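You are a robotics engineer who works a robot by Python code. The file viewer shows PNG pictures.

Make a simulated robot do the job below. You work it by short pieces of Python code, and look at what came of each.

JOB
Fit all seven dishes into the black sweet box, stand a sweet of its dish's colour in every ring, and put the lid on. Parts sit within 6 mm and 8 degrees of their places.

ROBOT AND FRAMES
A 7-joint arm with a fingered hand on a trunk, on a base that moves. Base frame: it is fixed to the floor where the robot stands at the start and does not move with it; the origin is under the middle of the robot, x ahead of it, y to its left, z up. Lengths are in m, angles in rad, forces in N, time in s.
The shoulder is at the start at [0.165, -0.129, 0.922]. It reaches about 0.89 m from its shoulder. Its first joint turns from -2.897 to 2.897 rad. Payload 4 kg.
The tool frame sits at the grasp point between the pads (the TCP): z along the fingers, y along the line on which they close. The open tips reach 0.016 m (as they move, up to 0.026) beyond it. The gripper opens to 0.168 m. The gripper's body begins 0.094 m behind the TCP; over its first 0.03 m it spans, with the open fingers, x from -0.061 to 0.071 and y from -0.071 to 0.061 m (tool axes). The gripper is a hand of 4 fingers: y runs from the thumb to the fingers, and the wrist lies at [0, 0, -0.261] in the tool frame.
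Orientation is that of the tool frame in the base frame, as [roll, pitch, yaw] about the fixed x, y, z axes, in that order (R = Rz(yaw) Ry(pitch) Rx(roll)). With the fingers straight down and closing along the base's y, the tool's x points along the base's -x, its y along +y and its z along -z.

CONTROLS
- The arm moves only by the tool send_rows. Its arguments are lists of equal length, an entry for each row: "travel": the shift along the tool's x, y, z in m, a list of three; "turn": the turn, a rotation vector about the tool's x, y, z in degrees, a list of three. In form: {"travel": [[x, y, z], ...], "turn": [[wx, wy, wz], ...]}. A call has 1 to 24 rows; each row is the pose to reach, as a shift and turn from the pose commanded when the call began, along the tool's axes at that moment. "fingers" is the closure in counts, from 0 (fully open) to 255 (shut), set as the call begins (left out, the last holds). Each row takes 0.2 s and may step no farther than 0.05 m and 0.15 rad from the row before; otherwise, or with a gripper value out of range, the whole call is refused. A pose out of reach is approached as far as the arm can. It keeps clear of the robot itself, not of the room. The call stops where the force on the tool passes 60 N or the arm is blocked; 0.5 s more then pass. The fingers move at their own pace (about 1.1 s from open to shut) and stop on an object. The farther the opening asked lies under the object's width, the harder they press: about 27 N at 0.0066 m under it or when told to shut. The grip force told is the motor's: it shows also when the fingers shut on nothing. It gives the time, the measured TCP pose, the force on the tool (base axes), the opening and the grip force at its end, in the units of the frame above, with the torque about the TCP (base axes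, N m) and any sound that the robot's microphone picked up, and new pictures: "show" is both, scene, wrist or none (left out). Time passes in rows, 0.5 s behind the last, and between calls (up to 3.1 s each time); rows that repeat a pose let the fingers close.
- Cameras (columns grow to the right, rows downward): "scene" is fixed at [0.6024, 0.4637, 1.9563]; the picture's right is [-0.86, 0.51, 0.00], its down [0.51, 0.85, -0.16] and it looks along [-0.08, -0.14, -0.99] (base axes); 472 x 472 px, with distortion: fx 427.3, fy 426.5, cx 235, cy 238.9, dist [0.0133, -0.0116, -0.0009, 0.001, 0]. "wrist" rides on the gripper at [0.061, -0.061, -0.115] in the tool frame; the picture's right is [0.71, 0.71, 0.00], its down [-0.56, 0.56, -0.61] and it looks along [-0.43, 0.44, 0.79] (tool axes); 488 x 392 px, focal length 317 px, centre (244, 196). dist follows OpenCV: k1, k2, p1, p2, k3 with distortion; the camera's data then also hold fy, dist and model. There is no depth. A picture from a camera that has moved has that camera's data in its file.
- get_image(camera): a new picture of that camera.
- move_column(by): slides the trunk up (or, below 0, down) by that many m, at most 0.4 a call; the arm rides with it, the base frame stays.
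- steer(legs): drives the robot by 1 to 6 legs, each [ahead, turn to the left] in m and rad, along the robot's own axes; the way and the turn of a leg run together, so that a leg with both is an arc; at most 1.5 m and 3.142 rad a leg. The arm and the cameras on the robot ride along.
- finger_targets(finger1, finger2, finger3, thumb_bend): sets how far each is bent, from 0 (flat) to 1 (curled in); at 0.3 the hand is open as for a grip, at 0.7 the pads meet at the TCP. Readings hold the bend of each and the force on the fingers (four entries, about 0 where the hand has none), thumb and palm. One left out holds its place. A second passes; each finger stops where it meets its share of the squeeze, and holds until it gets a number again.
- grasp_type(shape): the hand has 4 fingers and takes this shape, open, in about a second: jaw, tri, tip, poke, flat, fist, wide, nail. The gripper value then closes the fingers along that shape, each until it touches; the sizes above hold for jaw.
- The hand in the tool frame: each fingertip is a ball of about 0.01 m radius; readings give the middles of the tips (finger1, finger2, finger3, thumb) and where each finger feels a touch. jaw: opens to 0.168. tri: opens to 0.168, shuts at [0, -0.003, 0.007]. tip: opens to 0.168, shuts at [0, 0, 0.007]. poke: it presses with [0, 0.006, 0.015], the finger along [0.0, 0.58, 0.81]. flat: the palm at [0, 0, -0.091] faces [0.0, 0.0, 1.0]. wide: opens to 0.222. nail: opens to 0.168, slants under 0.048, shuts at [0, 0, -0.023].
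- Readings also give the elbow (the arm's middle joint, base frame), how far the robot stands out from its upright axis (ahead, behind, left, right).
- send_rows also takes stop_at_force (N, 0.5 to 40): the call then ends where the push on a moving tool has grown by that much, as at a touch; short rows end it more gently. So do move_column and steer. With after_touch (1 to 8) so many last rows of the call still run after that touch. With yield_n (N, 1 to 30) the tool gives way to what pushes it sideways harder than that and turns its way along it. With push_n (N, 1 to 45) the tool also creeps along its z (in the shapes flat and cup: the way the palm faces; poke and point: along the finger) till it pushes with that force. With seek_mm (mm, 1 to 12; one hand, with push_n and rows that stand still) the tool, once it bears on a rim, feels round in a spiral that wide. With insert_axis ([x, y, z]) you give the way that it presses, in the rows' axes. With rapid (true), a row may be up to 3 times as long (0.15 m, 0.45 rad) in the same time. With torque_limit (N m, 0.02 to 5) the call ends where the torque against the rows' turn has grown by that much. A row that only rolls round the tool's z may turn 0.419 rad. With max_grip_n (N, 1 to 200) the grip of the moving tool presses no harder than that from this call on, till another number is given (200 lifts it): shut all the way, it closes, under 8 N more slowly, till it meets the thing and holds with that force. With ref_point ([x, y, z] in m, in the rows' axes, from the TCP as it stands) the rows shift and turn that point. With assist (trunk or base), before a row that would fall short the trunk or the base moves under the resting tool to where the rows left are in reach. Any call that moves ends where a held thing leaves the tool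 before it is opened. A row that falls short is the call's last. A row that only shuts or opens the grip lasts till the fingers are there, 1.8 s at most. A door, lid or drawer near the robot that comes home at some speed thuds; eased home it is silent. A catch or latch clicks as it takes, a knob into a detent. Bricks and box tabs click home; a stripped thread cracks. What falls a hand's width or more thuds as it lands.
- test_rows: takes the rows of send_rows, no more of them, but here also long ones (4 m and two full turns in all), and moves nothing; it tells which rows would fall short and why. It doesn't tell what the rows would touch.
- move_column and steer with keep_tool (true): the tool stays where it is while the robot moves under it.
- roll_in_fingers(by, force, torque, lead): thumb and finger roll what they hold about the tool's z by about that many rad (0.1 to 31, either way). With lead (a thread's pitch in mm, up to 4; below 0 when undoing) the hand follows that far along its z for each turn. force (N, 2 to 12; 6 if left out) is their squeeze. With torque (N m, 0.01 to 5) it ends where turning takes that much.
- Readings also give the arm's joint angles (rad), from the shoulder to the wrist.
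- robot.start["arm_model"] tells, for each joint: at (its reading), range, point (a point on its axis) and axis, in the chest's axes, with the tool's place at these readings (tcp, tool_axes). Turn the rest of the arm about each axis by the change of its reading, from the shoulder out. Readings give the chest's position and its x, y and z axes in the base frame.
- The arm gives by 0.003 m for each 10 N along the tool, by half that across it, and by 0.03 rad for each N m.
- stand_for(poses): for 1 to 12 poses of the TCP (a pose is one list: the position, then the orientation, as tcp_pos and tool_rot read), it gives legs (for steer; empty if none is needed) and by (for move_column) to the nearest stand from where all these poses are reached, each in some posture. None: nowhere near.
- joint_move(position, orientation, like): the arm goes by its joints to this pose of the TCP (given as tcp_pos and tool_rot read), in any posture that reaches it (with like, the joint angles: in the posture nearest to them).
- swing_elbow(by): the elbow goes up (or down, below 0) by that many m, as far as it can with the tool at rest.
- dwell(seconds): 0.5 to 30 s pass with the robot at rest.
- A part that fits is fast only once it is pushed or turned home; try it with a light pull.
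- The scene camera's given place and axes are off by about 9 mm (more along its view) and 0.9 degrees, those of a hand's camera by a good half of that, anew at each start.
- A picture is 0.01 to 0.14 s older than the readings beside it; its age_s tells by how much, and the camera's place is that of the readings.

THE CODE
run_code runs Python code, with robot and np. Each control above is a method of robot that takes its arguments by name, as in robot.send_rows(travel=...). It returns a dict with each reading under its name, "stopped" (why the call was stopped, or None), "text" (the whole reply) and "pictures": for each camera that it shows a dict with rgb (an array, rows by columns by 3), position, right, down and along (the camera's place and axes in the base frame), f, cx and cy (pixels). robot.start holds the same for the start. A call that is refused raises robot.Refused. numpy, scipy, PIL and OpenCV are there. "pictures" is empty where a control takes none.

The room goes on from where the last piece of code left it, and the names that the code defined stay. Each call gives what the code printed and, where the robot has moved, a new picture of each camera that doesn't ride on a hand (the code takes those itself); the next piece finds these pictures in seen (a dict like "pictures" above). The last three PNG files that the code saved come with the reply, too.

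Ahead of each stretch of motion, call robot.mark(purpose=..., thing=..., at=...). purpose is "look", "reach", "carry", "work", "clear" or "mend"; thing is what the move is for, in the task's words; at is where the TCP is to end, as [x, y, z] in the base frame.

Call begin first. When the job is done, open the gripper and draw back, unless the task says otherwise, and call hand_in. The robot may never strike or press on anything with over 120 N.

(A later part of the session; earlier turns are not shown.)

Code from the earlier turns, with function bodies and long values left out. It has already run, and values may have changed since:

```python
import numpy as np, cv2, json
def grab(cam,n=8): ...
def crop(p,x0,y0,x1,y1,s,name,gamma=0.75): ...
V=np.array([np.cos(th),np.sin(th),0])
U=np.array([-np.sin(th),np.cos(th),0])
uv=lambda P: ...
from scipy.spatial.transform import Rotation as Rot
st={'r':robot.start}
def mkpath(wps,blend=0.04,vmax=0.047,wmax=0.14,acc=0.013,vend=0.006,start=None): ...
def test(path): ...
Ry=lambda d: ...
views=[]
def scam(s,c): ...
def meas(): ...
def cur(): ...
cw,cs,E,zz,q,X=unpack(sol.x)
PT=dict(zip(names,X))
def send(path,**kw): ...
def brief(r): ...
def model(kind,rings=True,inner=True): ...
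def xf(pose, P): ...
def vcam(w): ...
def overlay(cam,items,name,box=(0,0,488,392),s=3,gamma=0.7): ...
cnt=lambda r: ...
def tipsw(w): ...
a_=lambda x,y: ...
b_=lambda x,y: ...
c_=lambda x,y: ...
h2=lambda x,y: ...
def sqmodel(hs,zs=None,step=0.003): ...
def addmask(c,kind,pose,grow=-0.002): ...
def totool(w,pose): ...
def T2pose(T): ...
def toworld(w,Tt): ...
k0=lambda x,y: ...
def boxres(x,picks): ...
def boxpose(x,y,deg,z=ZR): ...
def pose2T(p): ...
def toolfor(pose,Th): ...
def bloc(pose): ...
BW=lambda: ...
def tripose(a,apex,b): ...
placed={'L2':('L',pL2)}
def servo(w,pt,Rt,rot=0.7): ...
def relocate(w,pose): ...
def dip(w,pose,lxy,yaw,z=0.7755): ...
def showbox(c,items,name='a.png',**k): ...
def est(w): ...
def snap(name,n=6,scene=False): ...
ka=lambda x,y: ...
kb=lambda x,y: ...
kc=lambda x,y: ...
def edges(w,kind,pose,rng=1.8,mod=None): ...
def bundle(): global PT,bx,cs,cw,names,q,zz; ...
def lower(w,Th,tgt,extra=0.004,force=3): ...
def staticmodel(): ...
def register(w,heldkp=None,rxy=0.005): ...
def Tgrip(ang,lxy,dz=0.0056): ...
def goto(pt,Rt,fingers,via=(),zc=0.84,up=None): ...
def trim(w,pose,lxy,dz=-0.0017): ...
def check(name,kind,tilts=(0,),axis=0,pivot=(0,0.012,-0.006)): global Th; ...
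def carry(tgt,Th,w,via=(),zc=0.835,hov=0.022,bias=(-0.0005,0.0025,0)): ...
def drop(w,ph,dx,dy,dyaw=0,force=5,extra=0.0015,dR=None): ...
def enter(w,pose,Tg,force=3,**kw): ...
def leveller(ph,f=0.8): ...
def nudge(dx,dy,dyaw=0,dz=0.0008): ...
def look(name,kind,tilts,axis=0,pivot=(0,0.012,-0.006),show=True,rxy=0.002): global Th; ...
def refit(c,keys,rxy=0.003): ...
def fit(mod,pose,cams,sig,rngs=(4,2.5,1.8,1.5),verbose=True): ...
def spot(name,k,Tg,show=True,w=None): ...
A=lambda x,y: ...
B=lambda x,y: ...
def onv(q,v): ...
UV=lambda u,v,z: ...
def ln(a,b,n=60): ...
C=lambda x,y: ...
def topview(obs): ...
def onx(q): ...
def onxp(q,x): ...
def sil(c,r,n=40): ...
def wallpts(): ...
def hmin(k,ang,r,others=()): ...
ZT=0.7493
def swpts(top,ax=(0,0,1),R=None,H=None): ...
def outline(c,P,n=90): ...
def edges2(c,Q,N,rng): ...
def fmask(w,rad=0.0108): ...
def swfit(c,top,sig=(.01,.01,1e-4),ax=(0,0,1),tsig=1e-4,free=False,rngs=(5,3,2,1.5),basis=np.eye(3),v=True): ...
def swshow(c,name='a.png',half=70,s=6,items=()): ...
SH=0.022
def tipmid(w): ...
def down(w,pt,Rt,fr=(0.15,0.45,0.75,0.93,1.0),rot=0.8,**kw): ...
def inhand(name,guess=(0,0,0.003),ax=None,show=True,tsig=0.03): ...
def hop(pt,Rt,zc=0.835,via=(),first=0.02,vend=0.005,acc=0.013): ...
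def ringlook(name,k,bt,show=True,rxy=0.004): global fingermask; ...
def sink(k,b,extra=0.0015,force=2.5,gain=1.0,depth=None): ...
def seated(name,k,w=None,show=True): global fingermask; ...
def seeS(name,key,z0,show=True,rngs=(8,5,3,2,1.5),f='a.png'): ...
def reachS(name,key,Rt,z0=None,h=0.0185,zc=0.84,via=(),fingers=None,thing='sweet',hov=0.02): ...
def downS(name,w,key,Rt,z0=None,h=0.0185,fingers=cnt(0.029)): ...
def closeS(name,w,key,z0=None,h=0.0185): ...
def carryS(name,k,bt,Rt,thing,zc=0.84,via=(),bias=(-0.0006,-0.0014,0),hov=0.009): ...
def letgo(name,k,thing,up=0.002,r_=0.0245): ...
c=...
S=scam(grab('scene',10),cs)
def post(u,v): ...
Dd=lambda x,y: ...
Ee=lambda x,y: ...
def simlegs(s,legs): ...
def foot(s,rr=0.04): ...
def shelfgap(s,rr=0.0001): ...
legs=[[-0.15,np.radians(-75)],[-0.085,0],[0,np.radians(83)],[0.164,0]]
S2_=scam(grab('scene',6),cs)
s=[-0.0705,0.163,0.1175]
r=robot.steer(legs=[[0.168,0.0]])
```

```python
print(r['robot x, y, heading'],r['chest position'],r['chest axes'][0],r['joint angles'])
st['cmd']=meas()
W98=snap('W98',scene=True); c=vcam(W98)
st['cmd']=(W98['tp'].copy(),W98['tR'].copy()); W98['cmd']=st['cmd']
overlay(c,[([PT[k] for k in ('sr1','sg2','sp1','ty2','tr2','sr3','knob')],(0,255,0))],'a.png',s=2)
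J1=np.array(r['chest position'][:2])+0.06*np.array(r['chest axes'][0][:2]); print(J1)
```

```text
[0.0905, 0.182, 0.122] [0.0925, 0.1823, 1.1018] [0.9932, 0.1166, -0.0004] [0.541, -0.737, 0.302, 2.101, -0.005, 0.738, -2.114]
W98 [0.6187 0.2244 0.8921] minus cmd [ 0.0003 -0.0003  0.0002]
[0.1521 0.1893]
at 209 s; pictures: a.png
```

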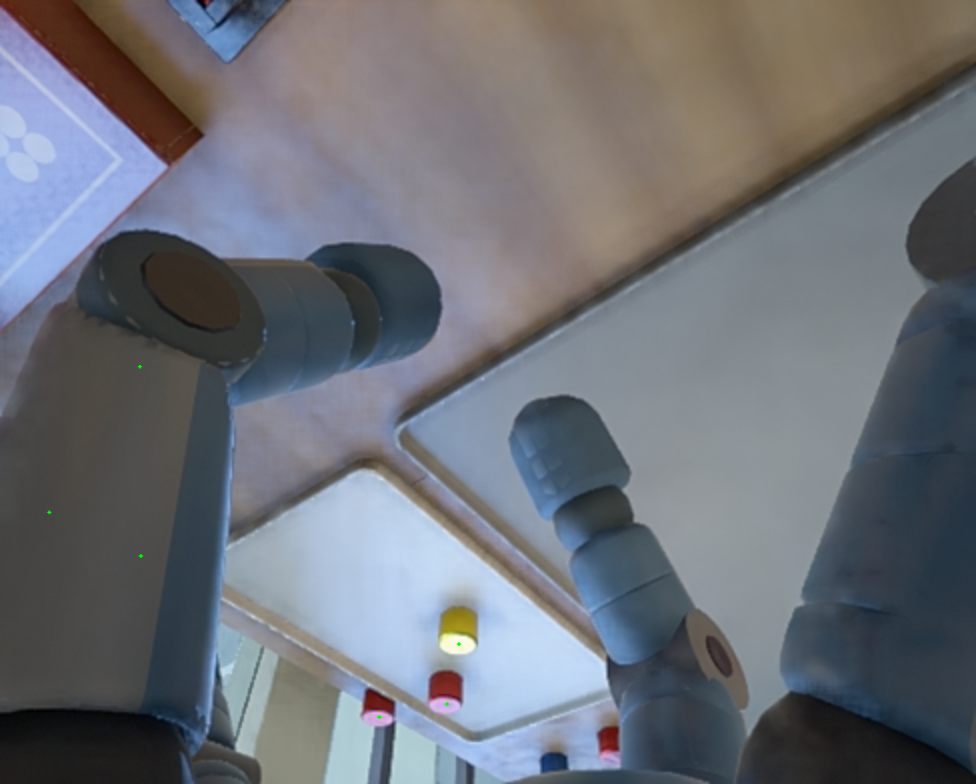

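```python
def Rtl(yaw,th,az):
    d=np.array([np.cos(np.radians(az)),np.sin(np.radians(az)),0]); return Rot.from_rotvec(np.radians(th)*np.cross([0,0,-1.],d)).as_matrix()@Ry(yaw)
Rt=Rtl(42,7,-48); pg=np.r_[PT['sr1'][:2],ZT+0.0175]-Rt@[0,0,0.007]
print('idle tips',[(np.r_[uv(pg+Rt@t),(pg+Rt@t)[2]]).round(3) for t in W98['tips'][[0,2]]])
robot.mark(purpose='reach',thing='red sweet',at=pg.tolist())
path=mkpath([(pg+[0,0,0.06],Rt),(pg+[0,0,0.02],Rt)],blend=0.025,vend=0.007); test(path)
r=send(path,fingers=cnt(0.028))
W99=seeS('W99','sr1',ZT)
overlay(vcam(W99),[],'b.png',s=2)
```

```text
idle tips [array([-0.14 ,  0.783,  0.77 ]), array([-0.387,  0.787,  0.802])]
every row is in reach
fingertips at the last pose, as now bent (base frame): [[0.683, 0.409, 0.792], [0.785, 0.332, 0.788], [0.847, 0.226, 0.823], [0.748, 0.299, 0.789]]
t 212.7 stop  | tcp [0.7659, 0.3169, 0.7961] yaw 41.98 z [ 0.0801 -0.0943] F [0.0, 0.2, -0.3] w 0.0363 g 0.0 ff [0.0, 0.1, 0.2, 0.0, 0.0]
W99 [0.7663 0.3174 0.7957] minus cmd [-0.0003  0.002   0.0019]
sweet [0.7685 0.3152 0.7713] shift [ 1.3  0.5 -0. ] tilt [-0. -0.] R,H  n 79 med 0.14
in tool [-0.0001  0.0002  0.0245]
at 213 s; pictures: scene, a.png, b.png
```

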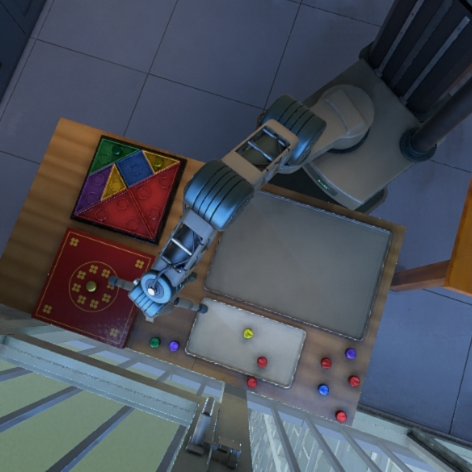

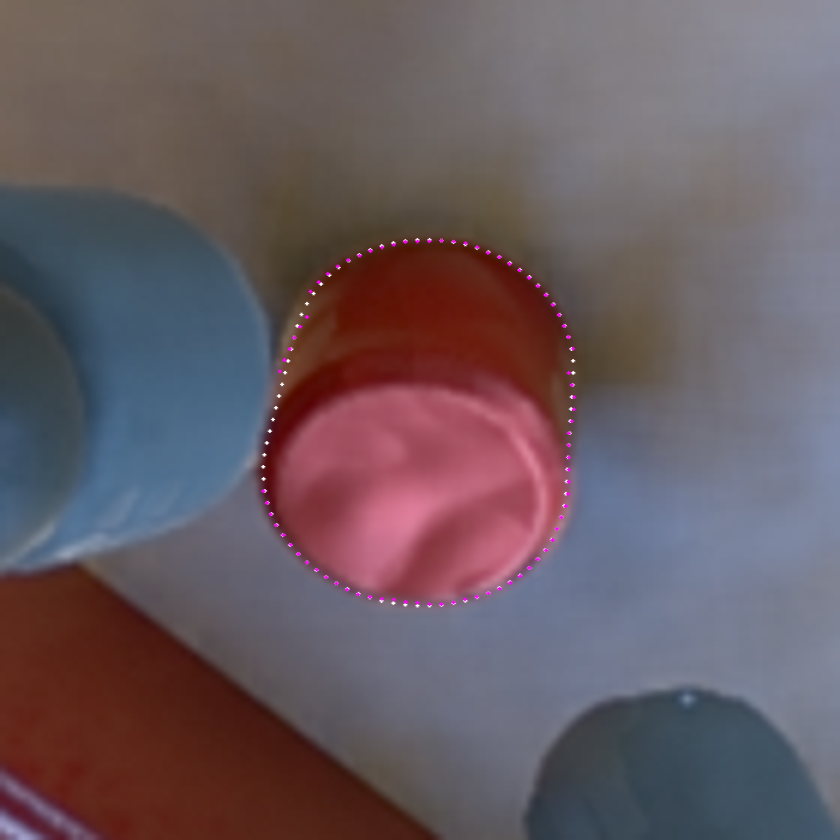

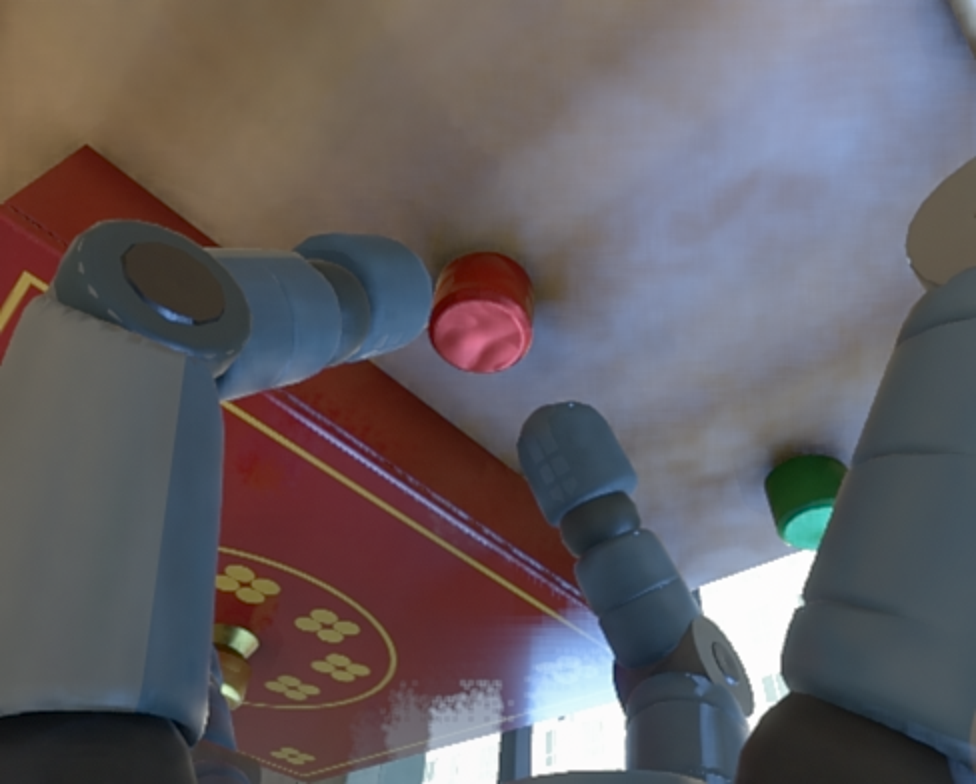

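```python
def downS(name,w,key,Rt,z0=None,h=0.0185,fingers=None,**kw):
    z0=z0 or ZT
    if fingers is not None: kw['fingers']=fingers
    r=down(w,np.r_[PT[key][:2],z0+h]-Rt@[0,0,0.007],Rt,**kw); assert r['stopped'] is None and max(r['finger forces'])<1
    return seeS(name,key,z0,rngs=(4,2.5,1.5,1.5))
W100=downS('W100',W99,'sr1',Rt,h=0.018,stop_at_force=3)
W101,tt,at=closeS('W101',W100,'sr1',h=0.018)
```

```text
t 214.1 stop  | tcp [0.7675, 0.3132, 0.7727] yaw 42.04 z [ 0.0855 -0.0881] F [0.4, -1.0, 0.1] w 0.0363 g 0.1 ff [0.2, 0.1, 0.0, 0.0, 0.1]
W100 [0.7681 0.3145 0.7726] minus cmd [-0.0001  0.0007  0.0003]
sweet [0.7684 0.3151 0.7713] shift [-0.1 -0.  -0. ] tilt [-0. -0.] R,H  n 81 med 0.24
in tool [0.0004 0.0006 0.0013]
trim [-0.   1.3  1.7]
t 215.4 stop  | tcp [0.7676, 0.3144, 0.7744] yaw 42.04 z [ 0.0842 -0.0866] F [-1.2, 1.2, 0.8] w 0.0238 g 5.4 ff [1.4, 4.9, 0.0, 0.0, 5.0]
   mean force [-0.13, -0.11, 0.17]
   touch [[0.1151, -0.0004, -0.0014], [0.0015, 0.0123, 0.0064], None, [0.0002, -0.014, 0.0058]]
W101 [0.7674 0.3164 0.7744] minus cmd [-0.0008  0.0016  0.0004]
sweet [0.7682 0.3156 0.771 ] shift [-0.6  0.3  0.5] tilt [-1.2  0.6] R,H  n 57 med 0.13
top in tool [-0.0006  0.      0.0035] bottom [0.0022 0.0004 0.0253] tips [[-0.0004, 0.02, 0.0053], [-0.0001, -0.0206, 0.0079]]
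at 216 s; pictures: scene, a.png
```

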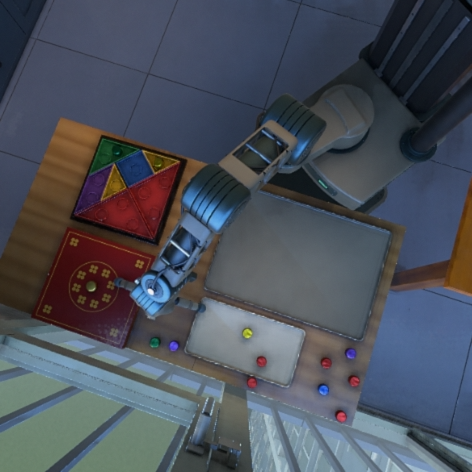

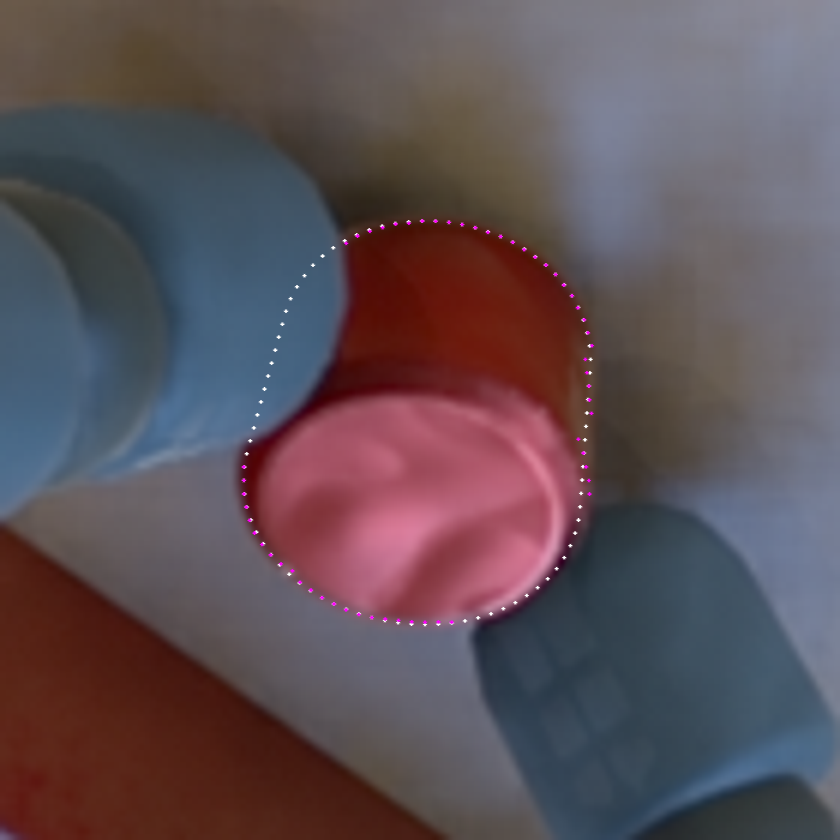

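```python
bt=np.array([0.0021,0.0,0.025])
W102,b,x=carryS('W102','L1_0',bt,Rt,'red sweet',zc=0.845,bias=(0,-0.001,-0.001))
overlay(vcam(W102),[(xf(p_,model(kd)[0]),(0,255,255)) for kd,p_ in placed.values()],'b.png',s=2,gamma=0.55)
```

```text
12 rows every row is in reach
fingerti
t 218.3 stop  | tcp [0.6667, 0.0381, 0.7998] yaw 42.12 z [ 0.0812 -0.0907] F [0.4, 0.4, -0.5] w 0.0214 g 5.1 ff [0.1, 5.2, 0.0, 0.0, 5.2]
   touch [None, [0.0006, 0.0132, 0.0069], None, [-0.0005, -0.0144, 0.0064]]
W102 [0.6659 0.0392 0.7998] minus cmd [-0.0004  0.0021  0.0007]
register [-0.6 -0.1  0.6 -0.7  0.5  4. ] 1505
ring vs model [-0.1  0.3] | ring - sweet [ 1. -1.] bottom over floor 9.3
at 218 s; pictures: scene, a.png, b.png
```

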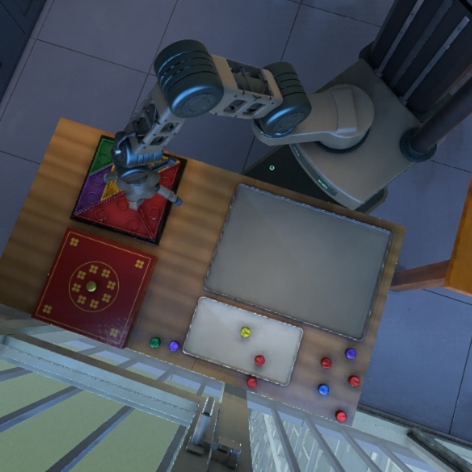

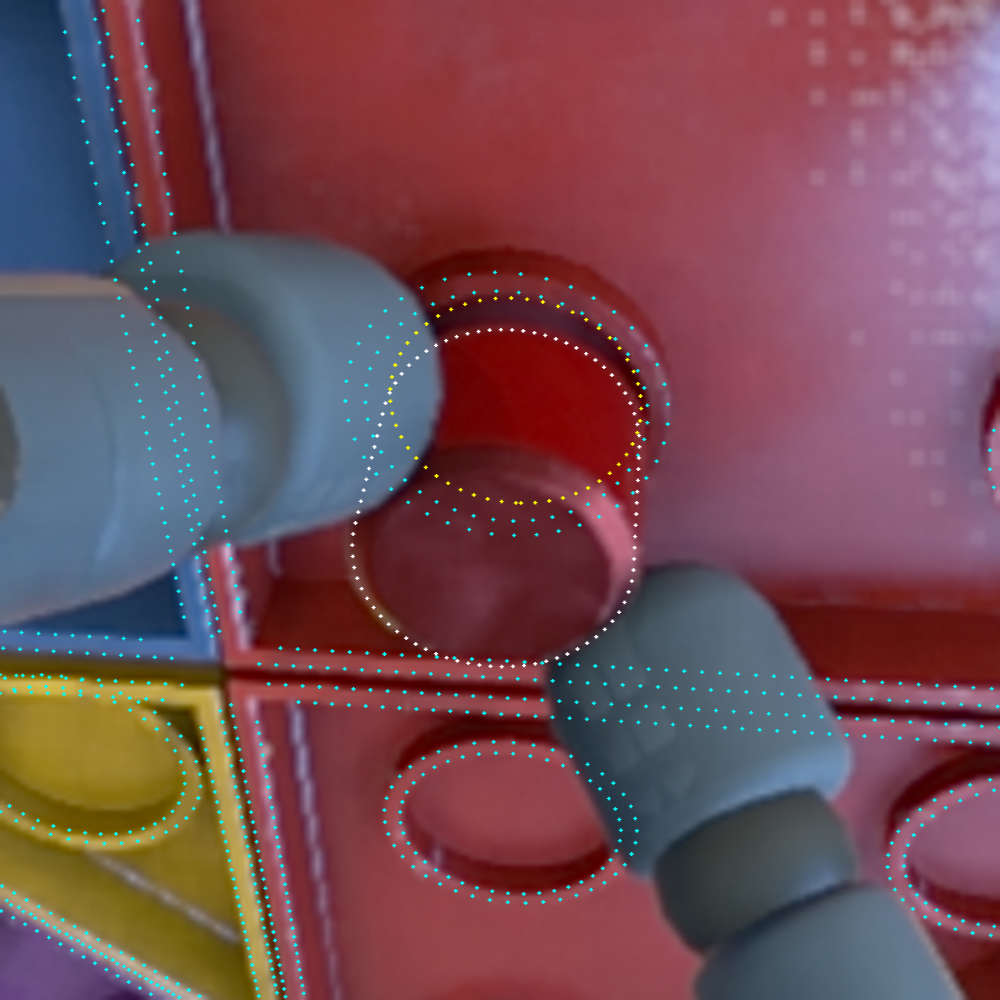

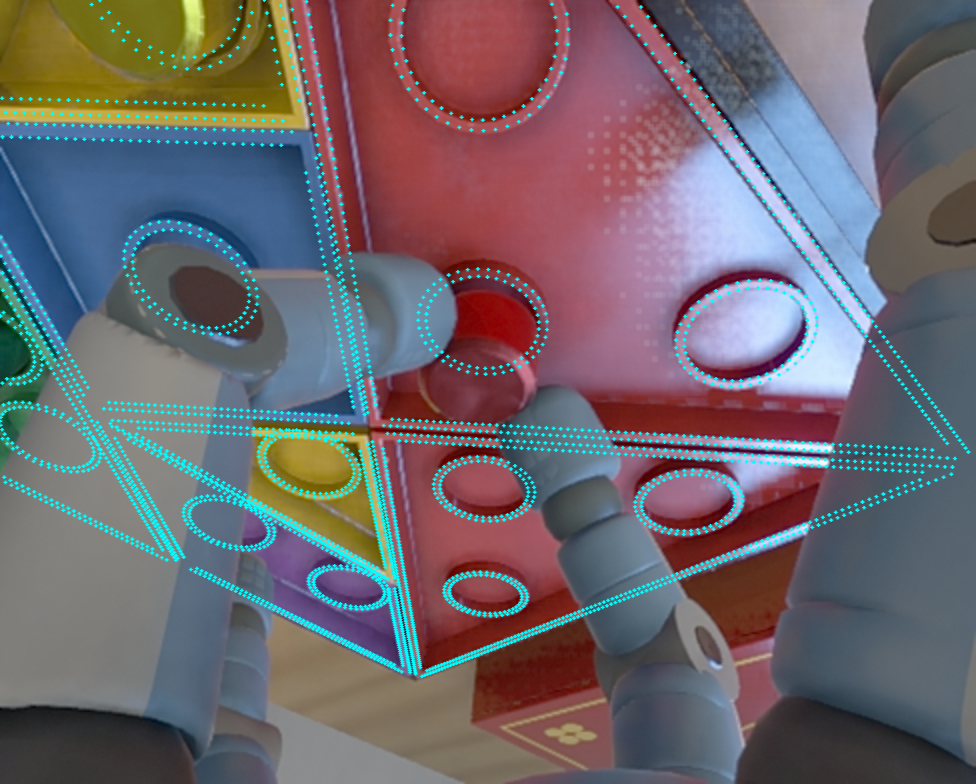

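```python
r=sink('L1_0',b,gain=0.9,extra=0.0015)
W103,b,x=ringlook('W103','L1_0',bt)
```

```text
t 220.1 stop stopped in row 5: the force on the tool changed by as much as was asked; the commanded pose now lies on the row's line, as far along as the tool got | tcp [0.6652, 0.0376, 0.791] yaw 42.13 z [ 0.0841 -0.0921] F [0.1, 0.3, 1.2] w 0.0213 g 5.0 ff [0.1, 5.8, 0.0, 0.0, 5.3]
   touch [None, [0.0008, 0.0134, 0.0067], None, [-0.0001, -0.0137, 0.0065]]
W103 [0.6661 0.0381 0.7906] minus cmd [-0.0012  0.002  -0.0004]
register [-0.3 -0.1 -0.4  0.8  0.9  3.3] 1373
ring vs model [-0.1  0.2] | ring - sweet [0.5 0. ] bottom over floor -0.9
at 220 s; pictures: scene, a.png
```

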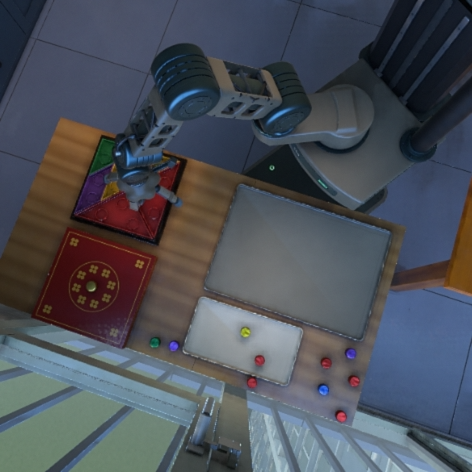

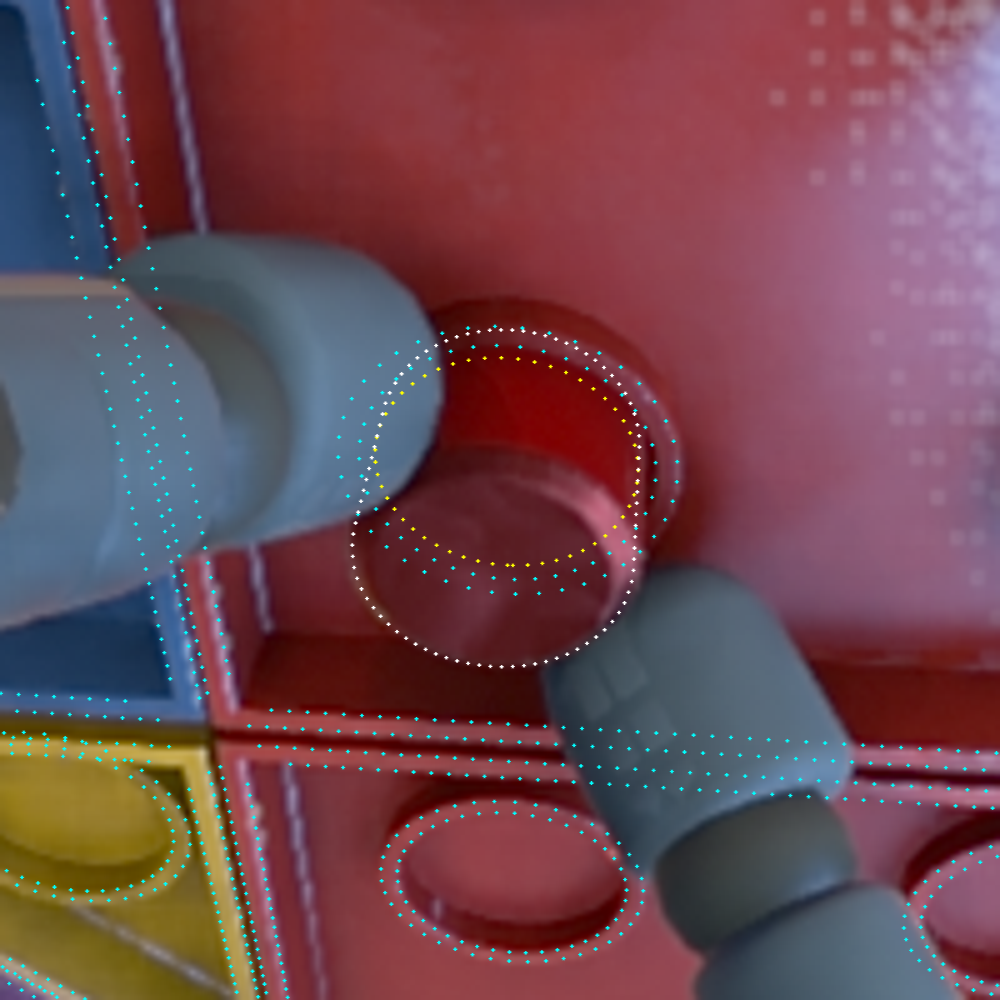

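```python
W104=letgo('W104','L1_0','red sweet',up=0.001,r_=0.025)
S3=scam(grab('scene',10),cs); ZW=ZT+0.0038
for k in ('ty2','tr2','sr3','sp2','sr4','sr5','sb','sr6','sp1','sg2'):
    z0=ZW if k[0]=='t' else ZT
    a,_=swfit(S,np.r_[PT[k][:2],z0+SH],rngs=(2,1.5,1.5),v=False)
    g=a+(np.r_[-0.0075*U[:2]-0.001*V[:2],0] if k[0]=='t' else 0)
    b_,_=swfit(S3,g,rngs=(2.5,1.5,1.5),v=False); print(k,((a-PT[k])[:2]*1000).round(1),((b_-a)[:2]*1000).round(1))
    if k[0]=='t': PT[k]=np.r_[PT[k][:2]+(b_-a)[:2],z0+SH]
crop(S3,170,280,380,430,5,'b.png',gamma=0.7)
```

```text
t 221.5 stop  | tcp [0.6672, 0.0366, 0.7907] yaw 42.13 z [ 0.0841 -0.0921] F [0.0, -0.2, 0.0] w 0.0282 g 0.0 ff [0.0, 0.0, 0.0, 0.1, 0.0]
W104 [0.6674 0.0379 0.7906] minus cmd [ 0.0001  0.0018 -0.0014]
register [-0.1  0.3  0.   0.3  0.9  3.3] 1425
sweet [0.668  0.0382 0.7879] shift [ 1.   0.9 -0.1] tilt [-0.  0.] R,H  n 66 med 0.47
ty2 [-0.3 -0.4] [ 4.  -6.8]
tr2 [0.6 1.4] [ 3.8 -6.7]
sr3 [0.4 0.8] [-0.2 -0.2]
sp2 [-1.6  2.6] [0.  0.1]
sr4 [-1.7  0.3] [ 0.  -0.1]
sr5 [-2.6  2.6] [ 0. -0.]
sb [-0.6  2.8] [-0.3 -0.2]
sr6 [-0.2  3.4] [ 0. -0.]
sp1 [ 1.3 -0.2] [-0.1 -0. ]
sg2 [2.5 0.3] [-0.2 -0.2]
at 222 s; pictures: scene, a.png, b.png
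```

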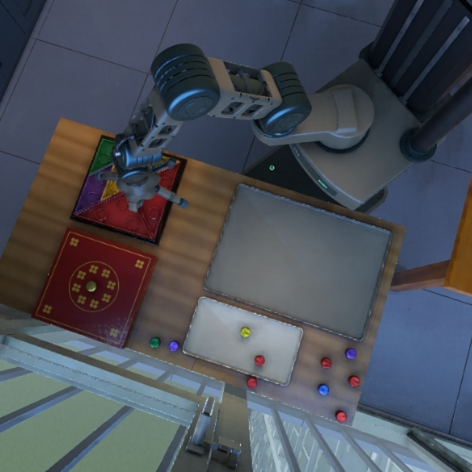

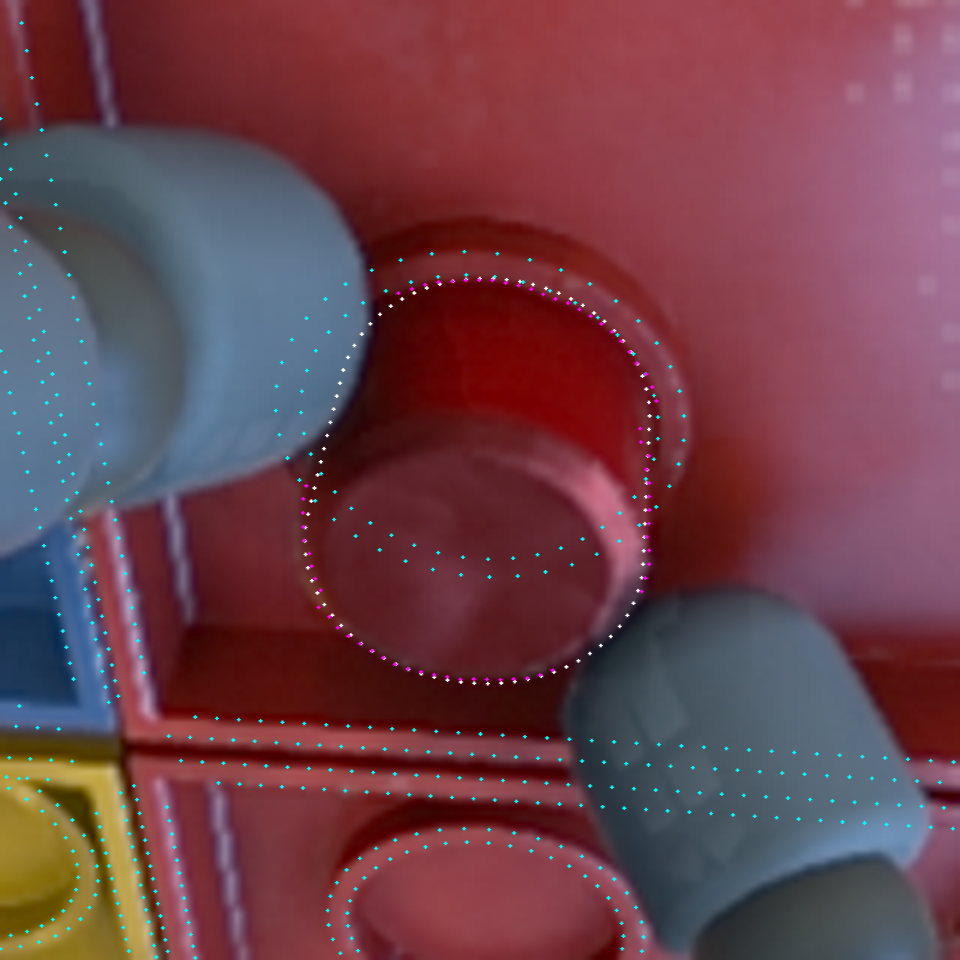

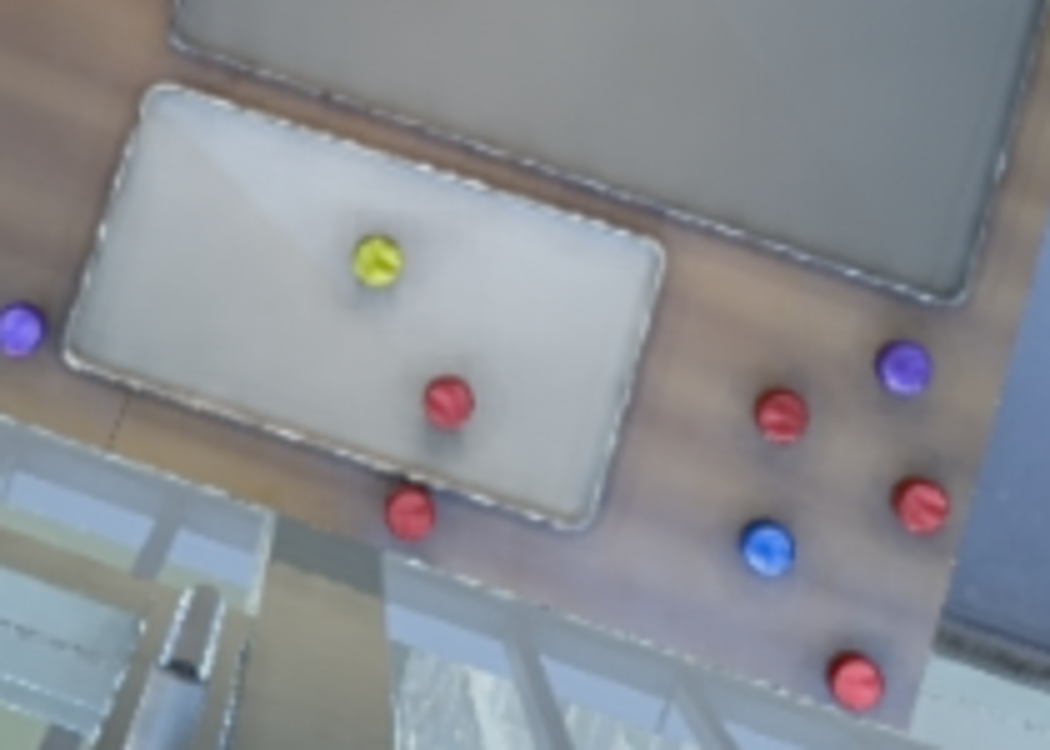

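```python
Rt=Ry(42.5)
W105=reachS('W105','ty2',Rt,z0=ZW,h=0.0185,thing='yellow sweet',zc=0.845)
overlay(vcam(W105),[],'b.png',s=2)
```

```text
16 rows every row is in reach
fingerti
t 225.2 stop  | tcp [0.6166, 0.5213, 0.7952] yaw 42.58 z [0.004 0.001] F [0.2, 0.2, -0.3] w 0.0282 g 0.1 ff [0.0, 0.1, 0.0, 0.0, 0.1]
W105 [0.6156 0.5223 0.7963] minus cmd [-0.0011  0.0009 -0.0023]
sweet [0.618  0.5217 0.7751] shift [ 1.4  0.3 -0. ] tilt [-0. -0.] R,H  n 70 med 0.18
in tool [-0.0021  0.0013  0.0213]
at 225 s; pictures: scene, a.png, b.png
```

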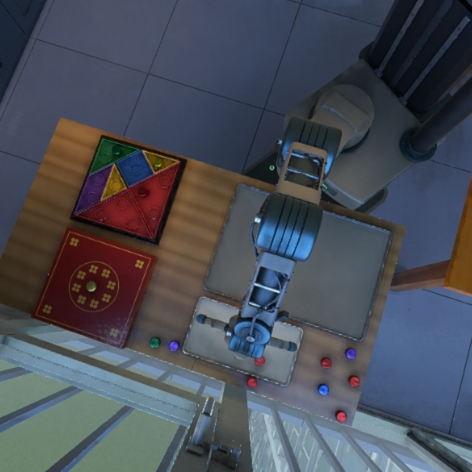

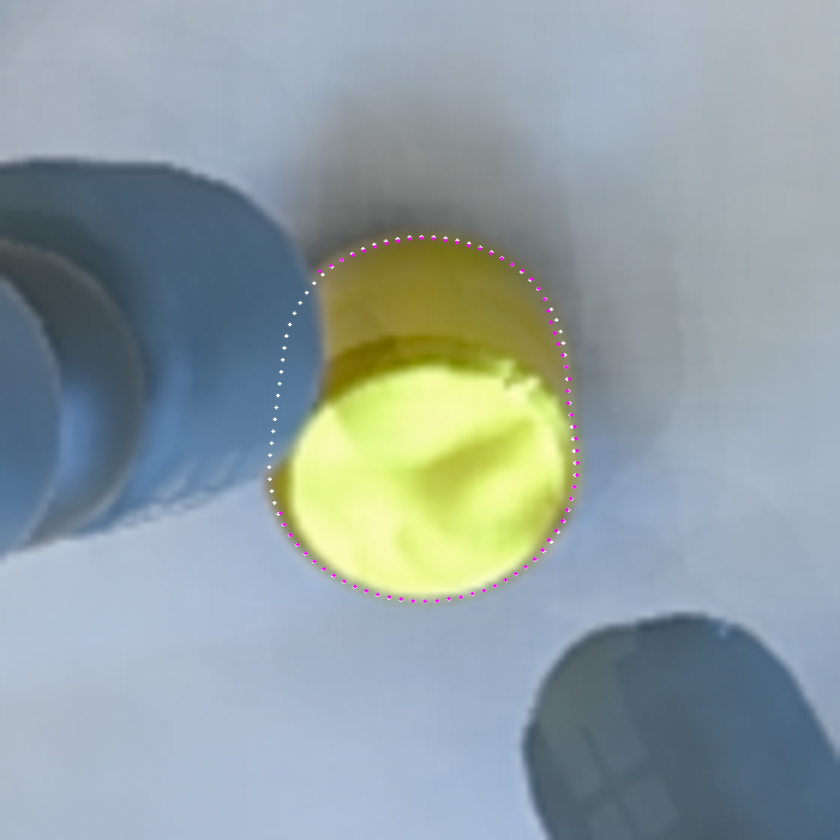

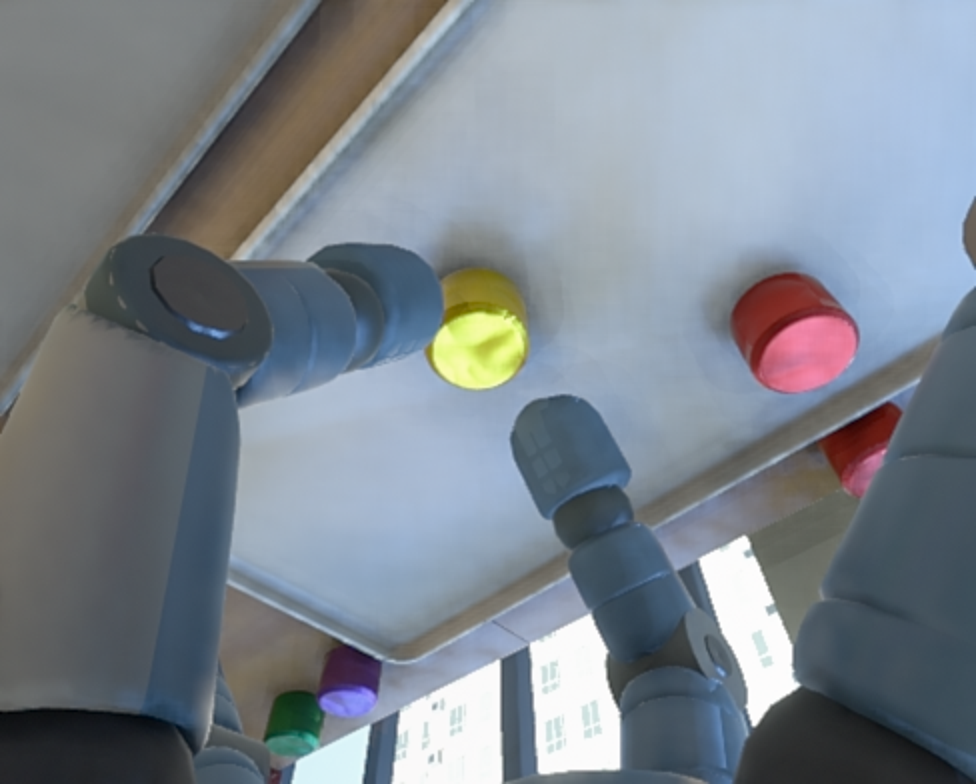

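```python
W106=downS('W106',W105,'ty2',Rt,z0=ZW,h=0.0185,fingers=cnt(0.028))
c=vcam(W106); c['mask']=fmask(W106); swfit(c,PT['ty2'],sig=(.01,.01,.005),rngs=(2,1.5))
W107,tt,at=closeS('W107',W106,'ty2',z0=ZW,h=0.0185)
```

```text
t 226.5 stop  | tcp [0.6197, 0.5221, 0.7802] yaw 42.58 z [0.004 0.001] F [0.2, -0.4, -0.3] w 0.0336 g 0.1 ff [0.0, 0.0, 0.0, 0.0, 0.0]
W106 [0.6191 0.5227 0.7799] minus cmd [ 0.      0.0018 -0.001 ]
sweet [0.6187 0.5207 0.7751] shift [ 0.7 -1.  -0. ] tilt [ 0. -0.] R,H  n 77 med 0.13
in tool [-0.0011 -0.0017  0.0048]
sweet [0.6191 0.5207 0.7746] shift [ 0.4 -0.  -0.5] tilt [0. 0.] R,H  n 77 med 0.12
trim [-0.4 -2.5 -1.3]
t 227.8 stop  | tcp [0.62, 0.5205, 0.7787] yaw 42.58 z [0.004 0.001] F [0.6, -0.5, 0.3] w 0.0241 g 5.0 ff [0.0, 4.5, 0.0, 0.0, 4.5]
   mean force [-0.1, 0.14, 0.07]
   touch [None, [0.0017, 0.014, 0.0065], None, [0.0013, -0.0127, 0.0069]]
W107 [0.6194 0.5218 0.7787] minus cmd [ 0.0007  0.003  -0.0009]
sweet [0.6203 0.5229 0.7752] shift [0.2 0.2 0.6] tilt [-0.3  0. ] R,H  n 57 med 0.13
top in tool [0.0002 0.0014 0.0036] bottom [0.0002 0.0014 0.0256] tips [[0.0, 0.0216, 0.0063], [-0.0004, -0.0193, 0.0057]]
at 228 s; pictures: scene, a.png
```

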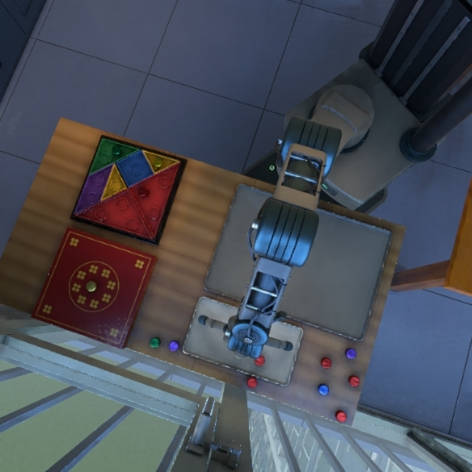

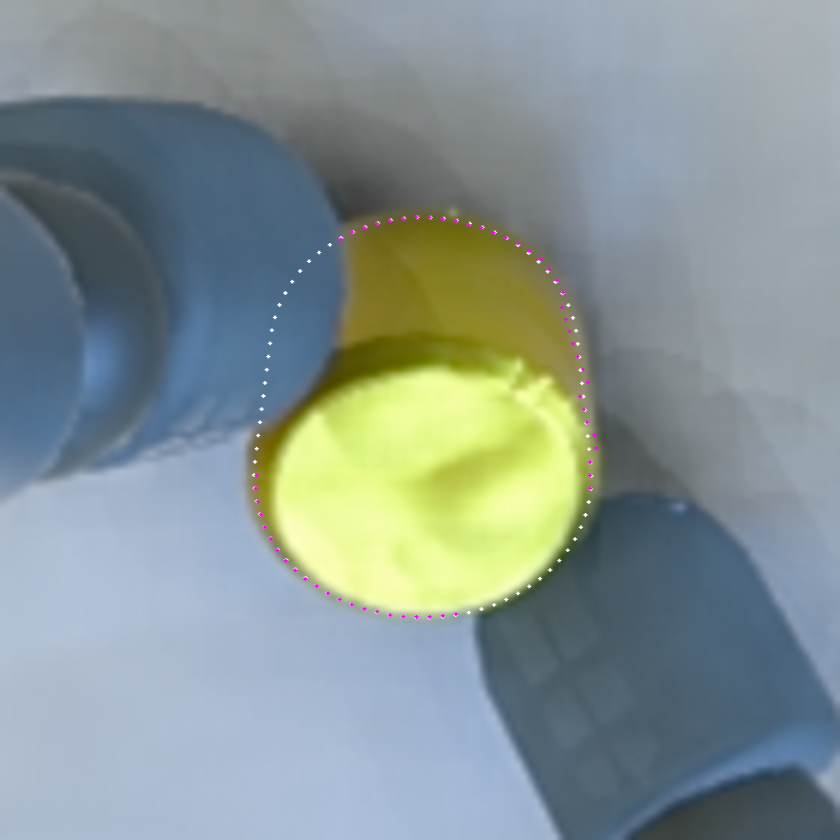

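```python
bt=np.array([0.0005,0.001,0.025]); Rt=Ry(42.4)
W108,b,x=carryS('W108','S2_0',bt,Rt,'yellow sweet',zc=0.85,bias=(0.0005,-0.0018,-0.0005))
```

```text
18 rows every row is in reach
fingerti
t 231.8 stop  | tcp [0.7278, -0.0263, 0.7957] yaw 42.07 z [0.0012 0.0011] F [-0.3, 0.2, 1.3] w 0.0242 g 5.0 ff [0.6, 4.3, 0.0, 0.1, 4.3]
   touch [[0.0969, -0.0016, 0.0102], [0.001, 0.0138, 0.0061], None, [0.001, -0.0132, 0.0057]]
W108 [ 0.7272 -0.0251  0.7949] minus cmd [ 0.0023  0.0008 -0.0046]
register [-0.1  0.8 -0.1  1.5  1.4  3.7] 1107
ring vs model [ 0.6 -0.3] | ring - sweet [-2.7  0.1] bottom over floor 3.8
at 232 s; pictures: scene, a.png
```

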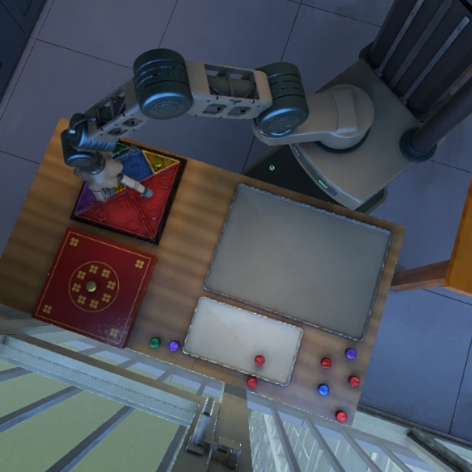

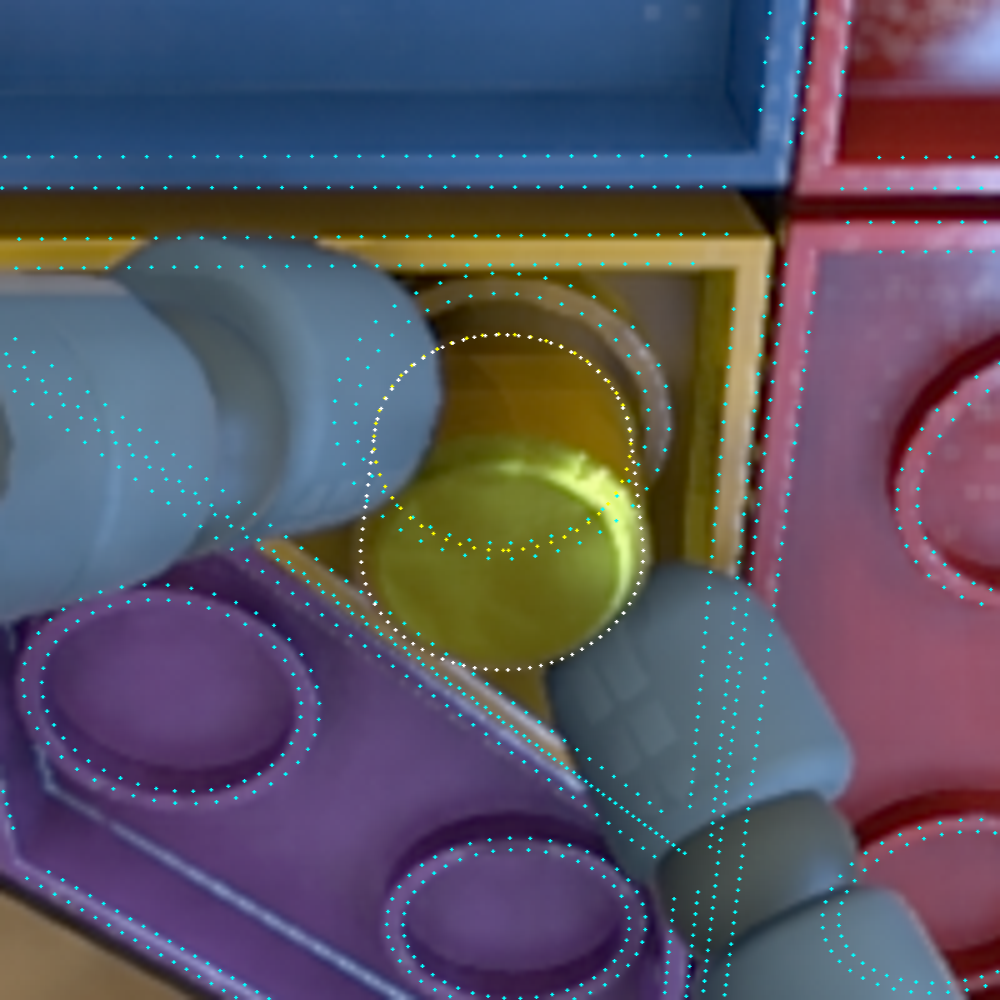

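```python
print(st['r']['text'])
print([ (w['name'],w['tips'][[0,2]].tolist()) for w in views[-10:]])
S4=scam(grab('scene',8),cs); overlay(S4,[(tipsw(W108),(0,255,0))],'a.png',box=(60,120,200,250),s=8,gamma=0.55)
overlay(vcam(W108),[],'b.png',s=2,gamma=0.55)
```

```text
clock: 231.8
tcp_pos: [0.7278, -0.0263, 0.7957]
tool_rot: [3.14, 0.0, 2.305]
force: [-0.3, 0.2, 1.3]
moment: [0.03, 0.05, 0.0]
gripper_width: 0.0242
gripper_force: 5.0
shape: tip
bend: [0.23, 0.65, 0.23, 0.64]
finger forces: [0.6, 4.3, 0.0, 0.1, 4.3, 0.0]
fingertips: [[0.1026, 0.0001, 0.0028], [-0.0003, 0.0209, 0.0078], [-0.1028, -0.0001, 0.002], [-0.0004, -0.0193, 0.0057]]
touch: [[0.0969, -0.0016, 0.0102], [0.001, 0.0138, 0.0061], -, [0.001, -0.0132, 0.0057]]
joint angles: [0.546, -0.098, 0.888, 1.497, -0.002, 0.756, -1.066]
elbow: [0.5155, 0.0474, 1.2405]
joints allow a turn about the tool's z of: [4.189, -2.094]
trunk travel left (down, up): [-0.586, 0.004]
robot x, y, heading: [0.0904, 0.182, 0.122]
stands out: [0.681, 0.255, 0.267, 0.381]
chest position: [0.0921, 0.1821, 1.1019]
chest axes: [[0.9932, 0.1167, 0.0], [-0.1167, 0.9932, 0.0001], [0.0001, -0.0001, 1.0]]
[('W99', [[0.1246, -0.0005, -0.0119], [-0.1244, -0.0005, -0.0132]]), ('W100', [[0.1246, -0.0005, -0.0119], [-0.1244, -0.0005, -0.0132]]), ('W101', [[0.1195, 0.0007, -0.0078], [-0.1182, -0.0005, -0.0069]]), ('W102', [[0.1015, 0.0008, 0.0022], [-0.102, -0.0002, 0.0029]]), ('W103', [[0.1015, 0.0008, 0.0022], [-0.102, -0.0002, 0.0029]]), ('W104', [[0.1218, -0.0004, -0.011], [-0.1224, 0.0001, -0.0113]]), ('W105', [[0.1235, -0.0002, -0.0132], [-0.1245, -0.0002, -0.0131]]), ('W106', [[0.1235, -0.0002, -0.0132], [-0.1245, -0.0002, -0.0131]]), ('W107', [[0.1165, -0.0002, -0.0067], [-0.116, -0.0004, -0.0048]]), ('W108', [[0.1026, 0.0001, 0.0028], [-0.1028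, -0.0001, 0.002]])]
at 232 s; pictures: a.png, b.png
```

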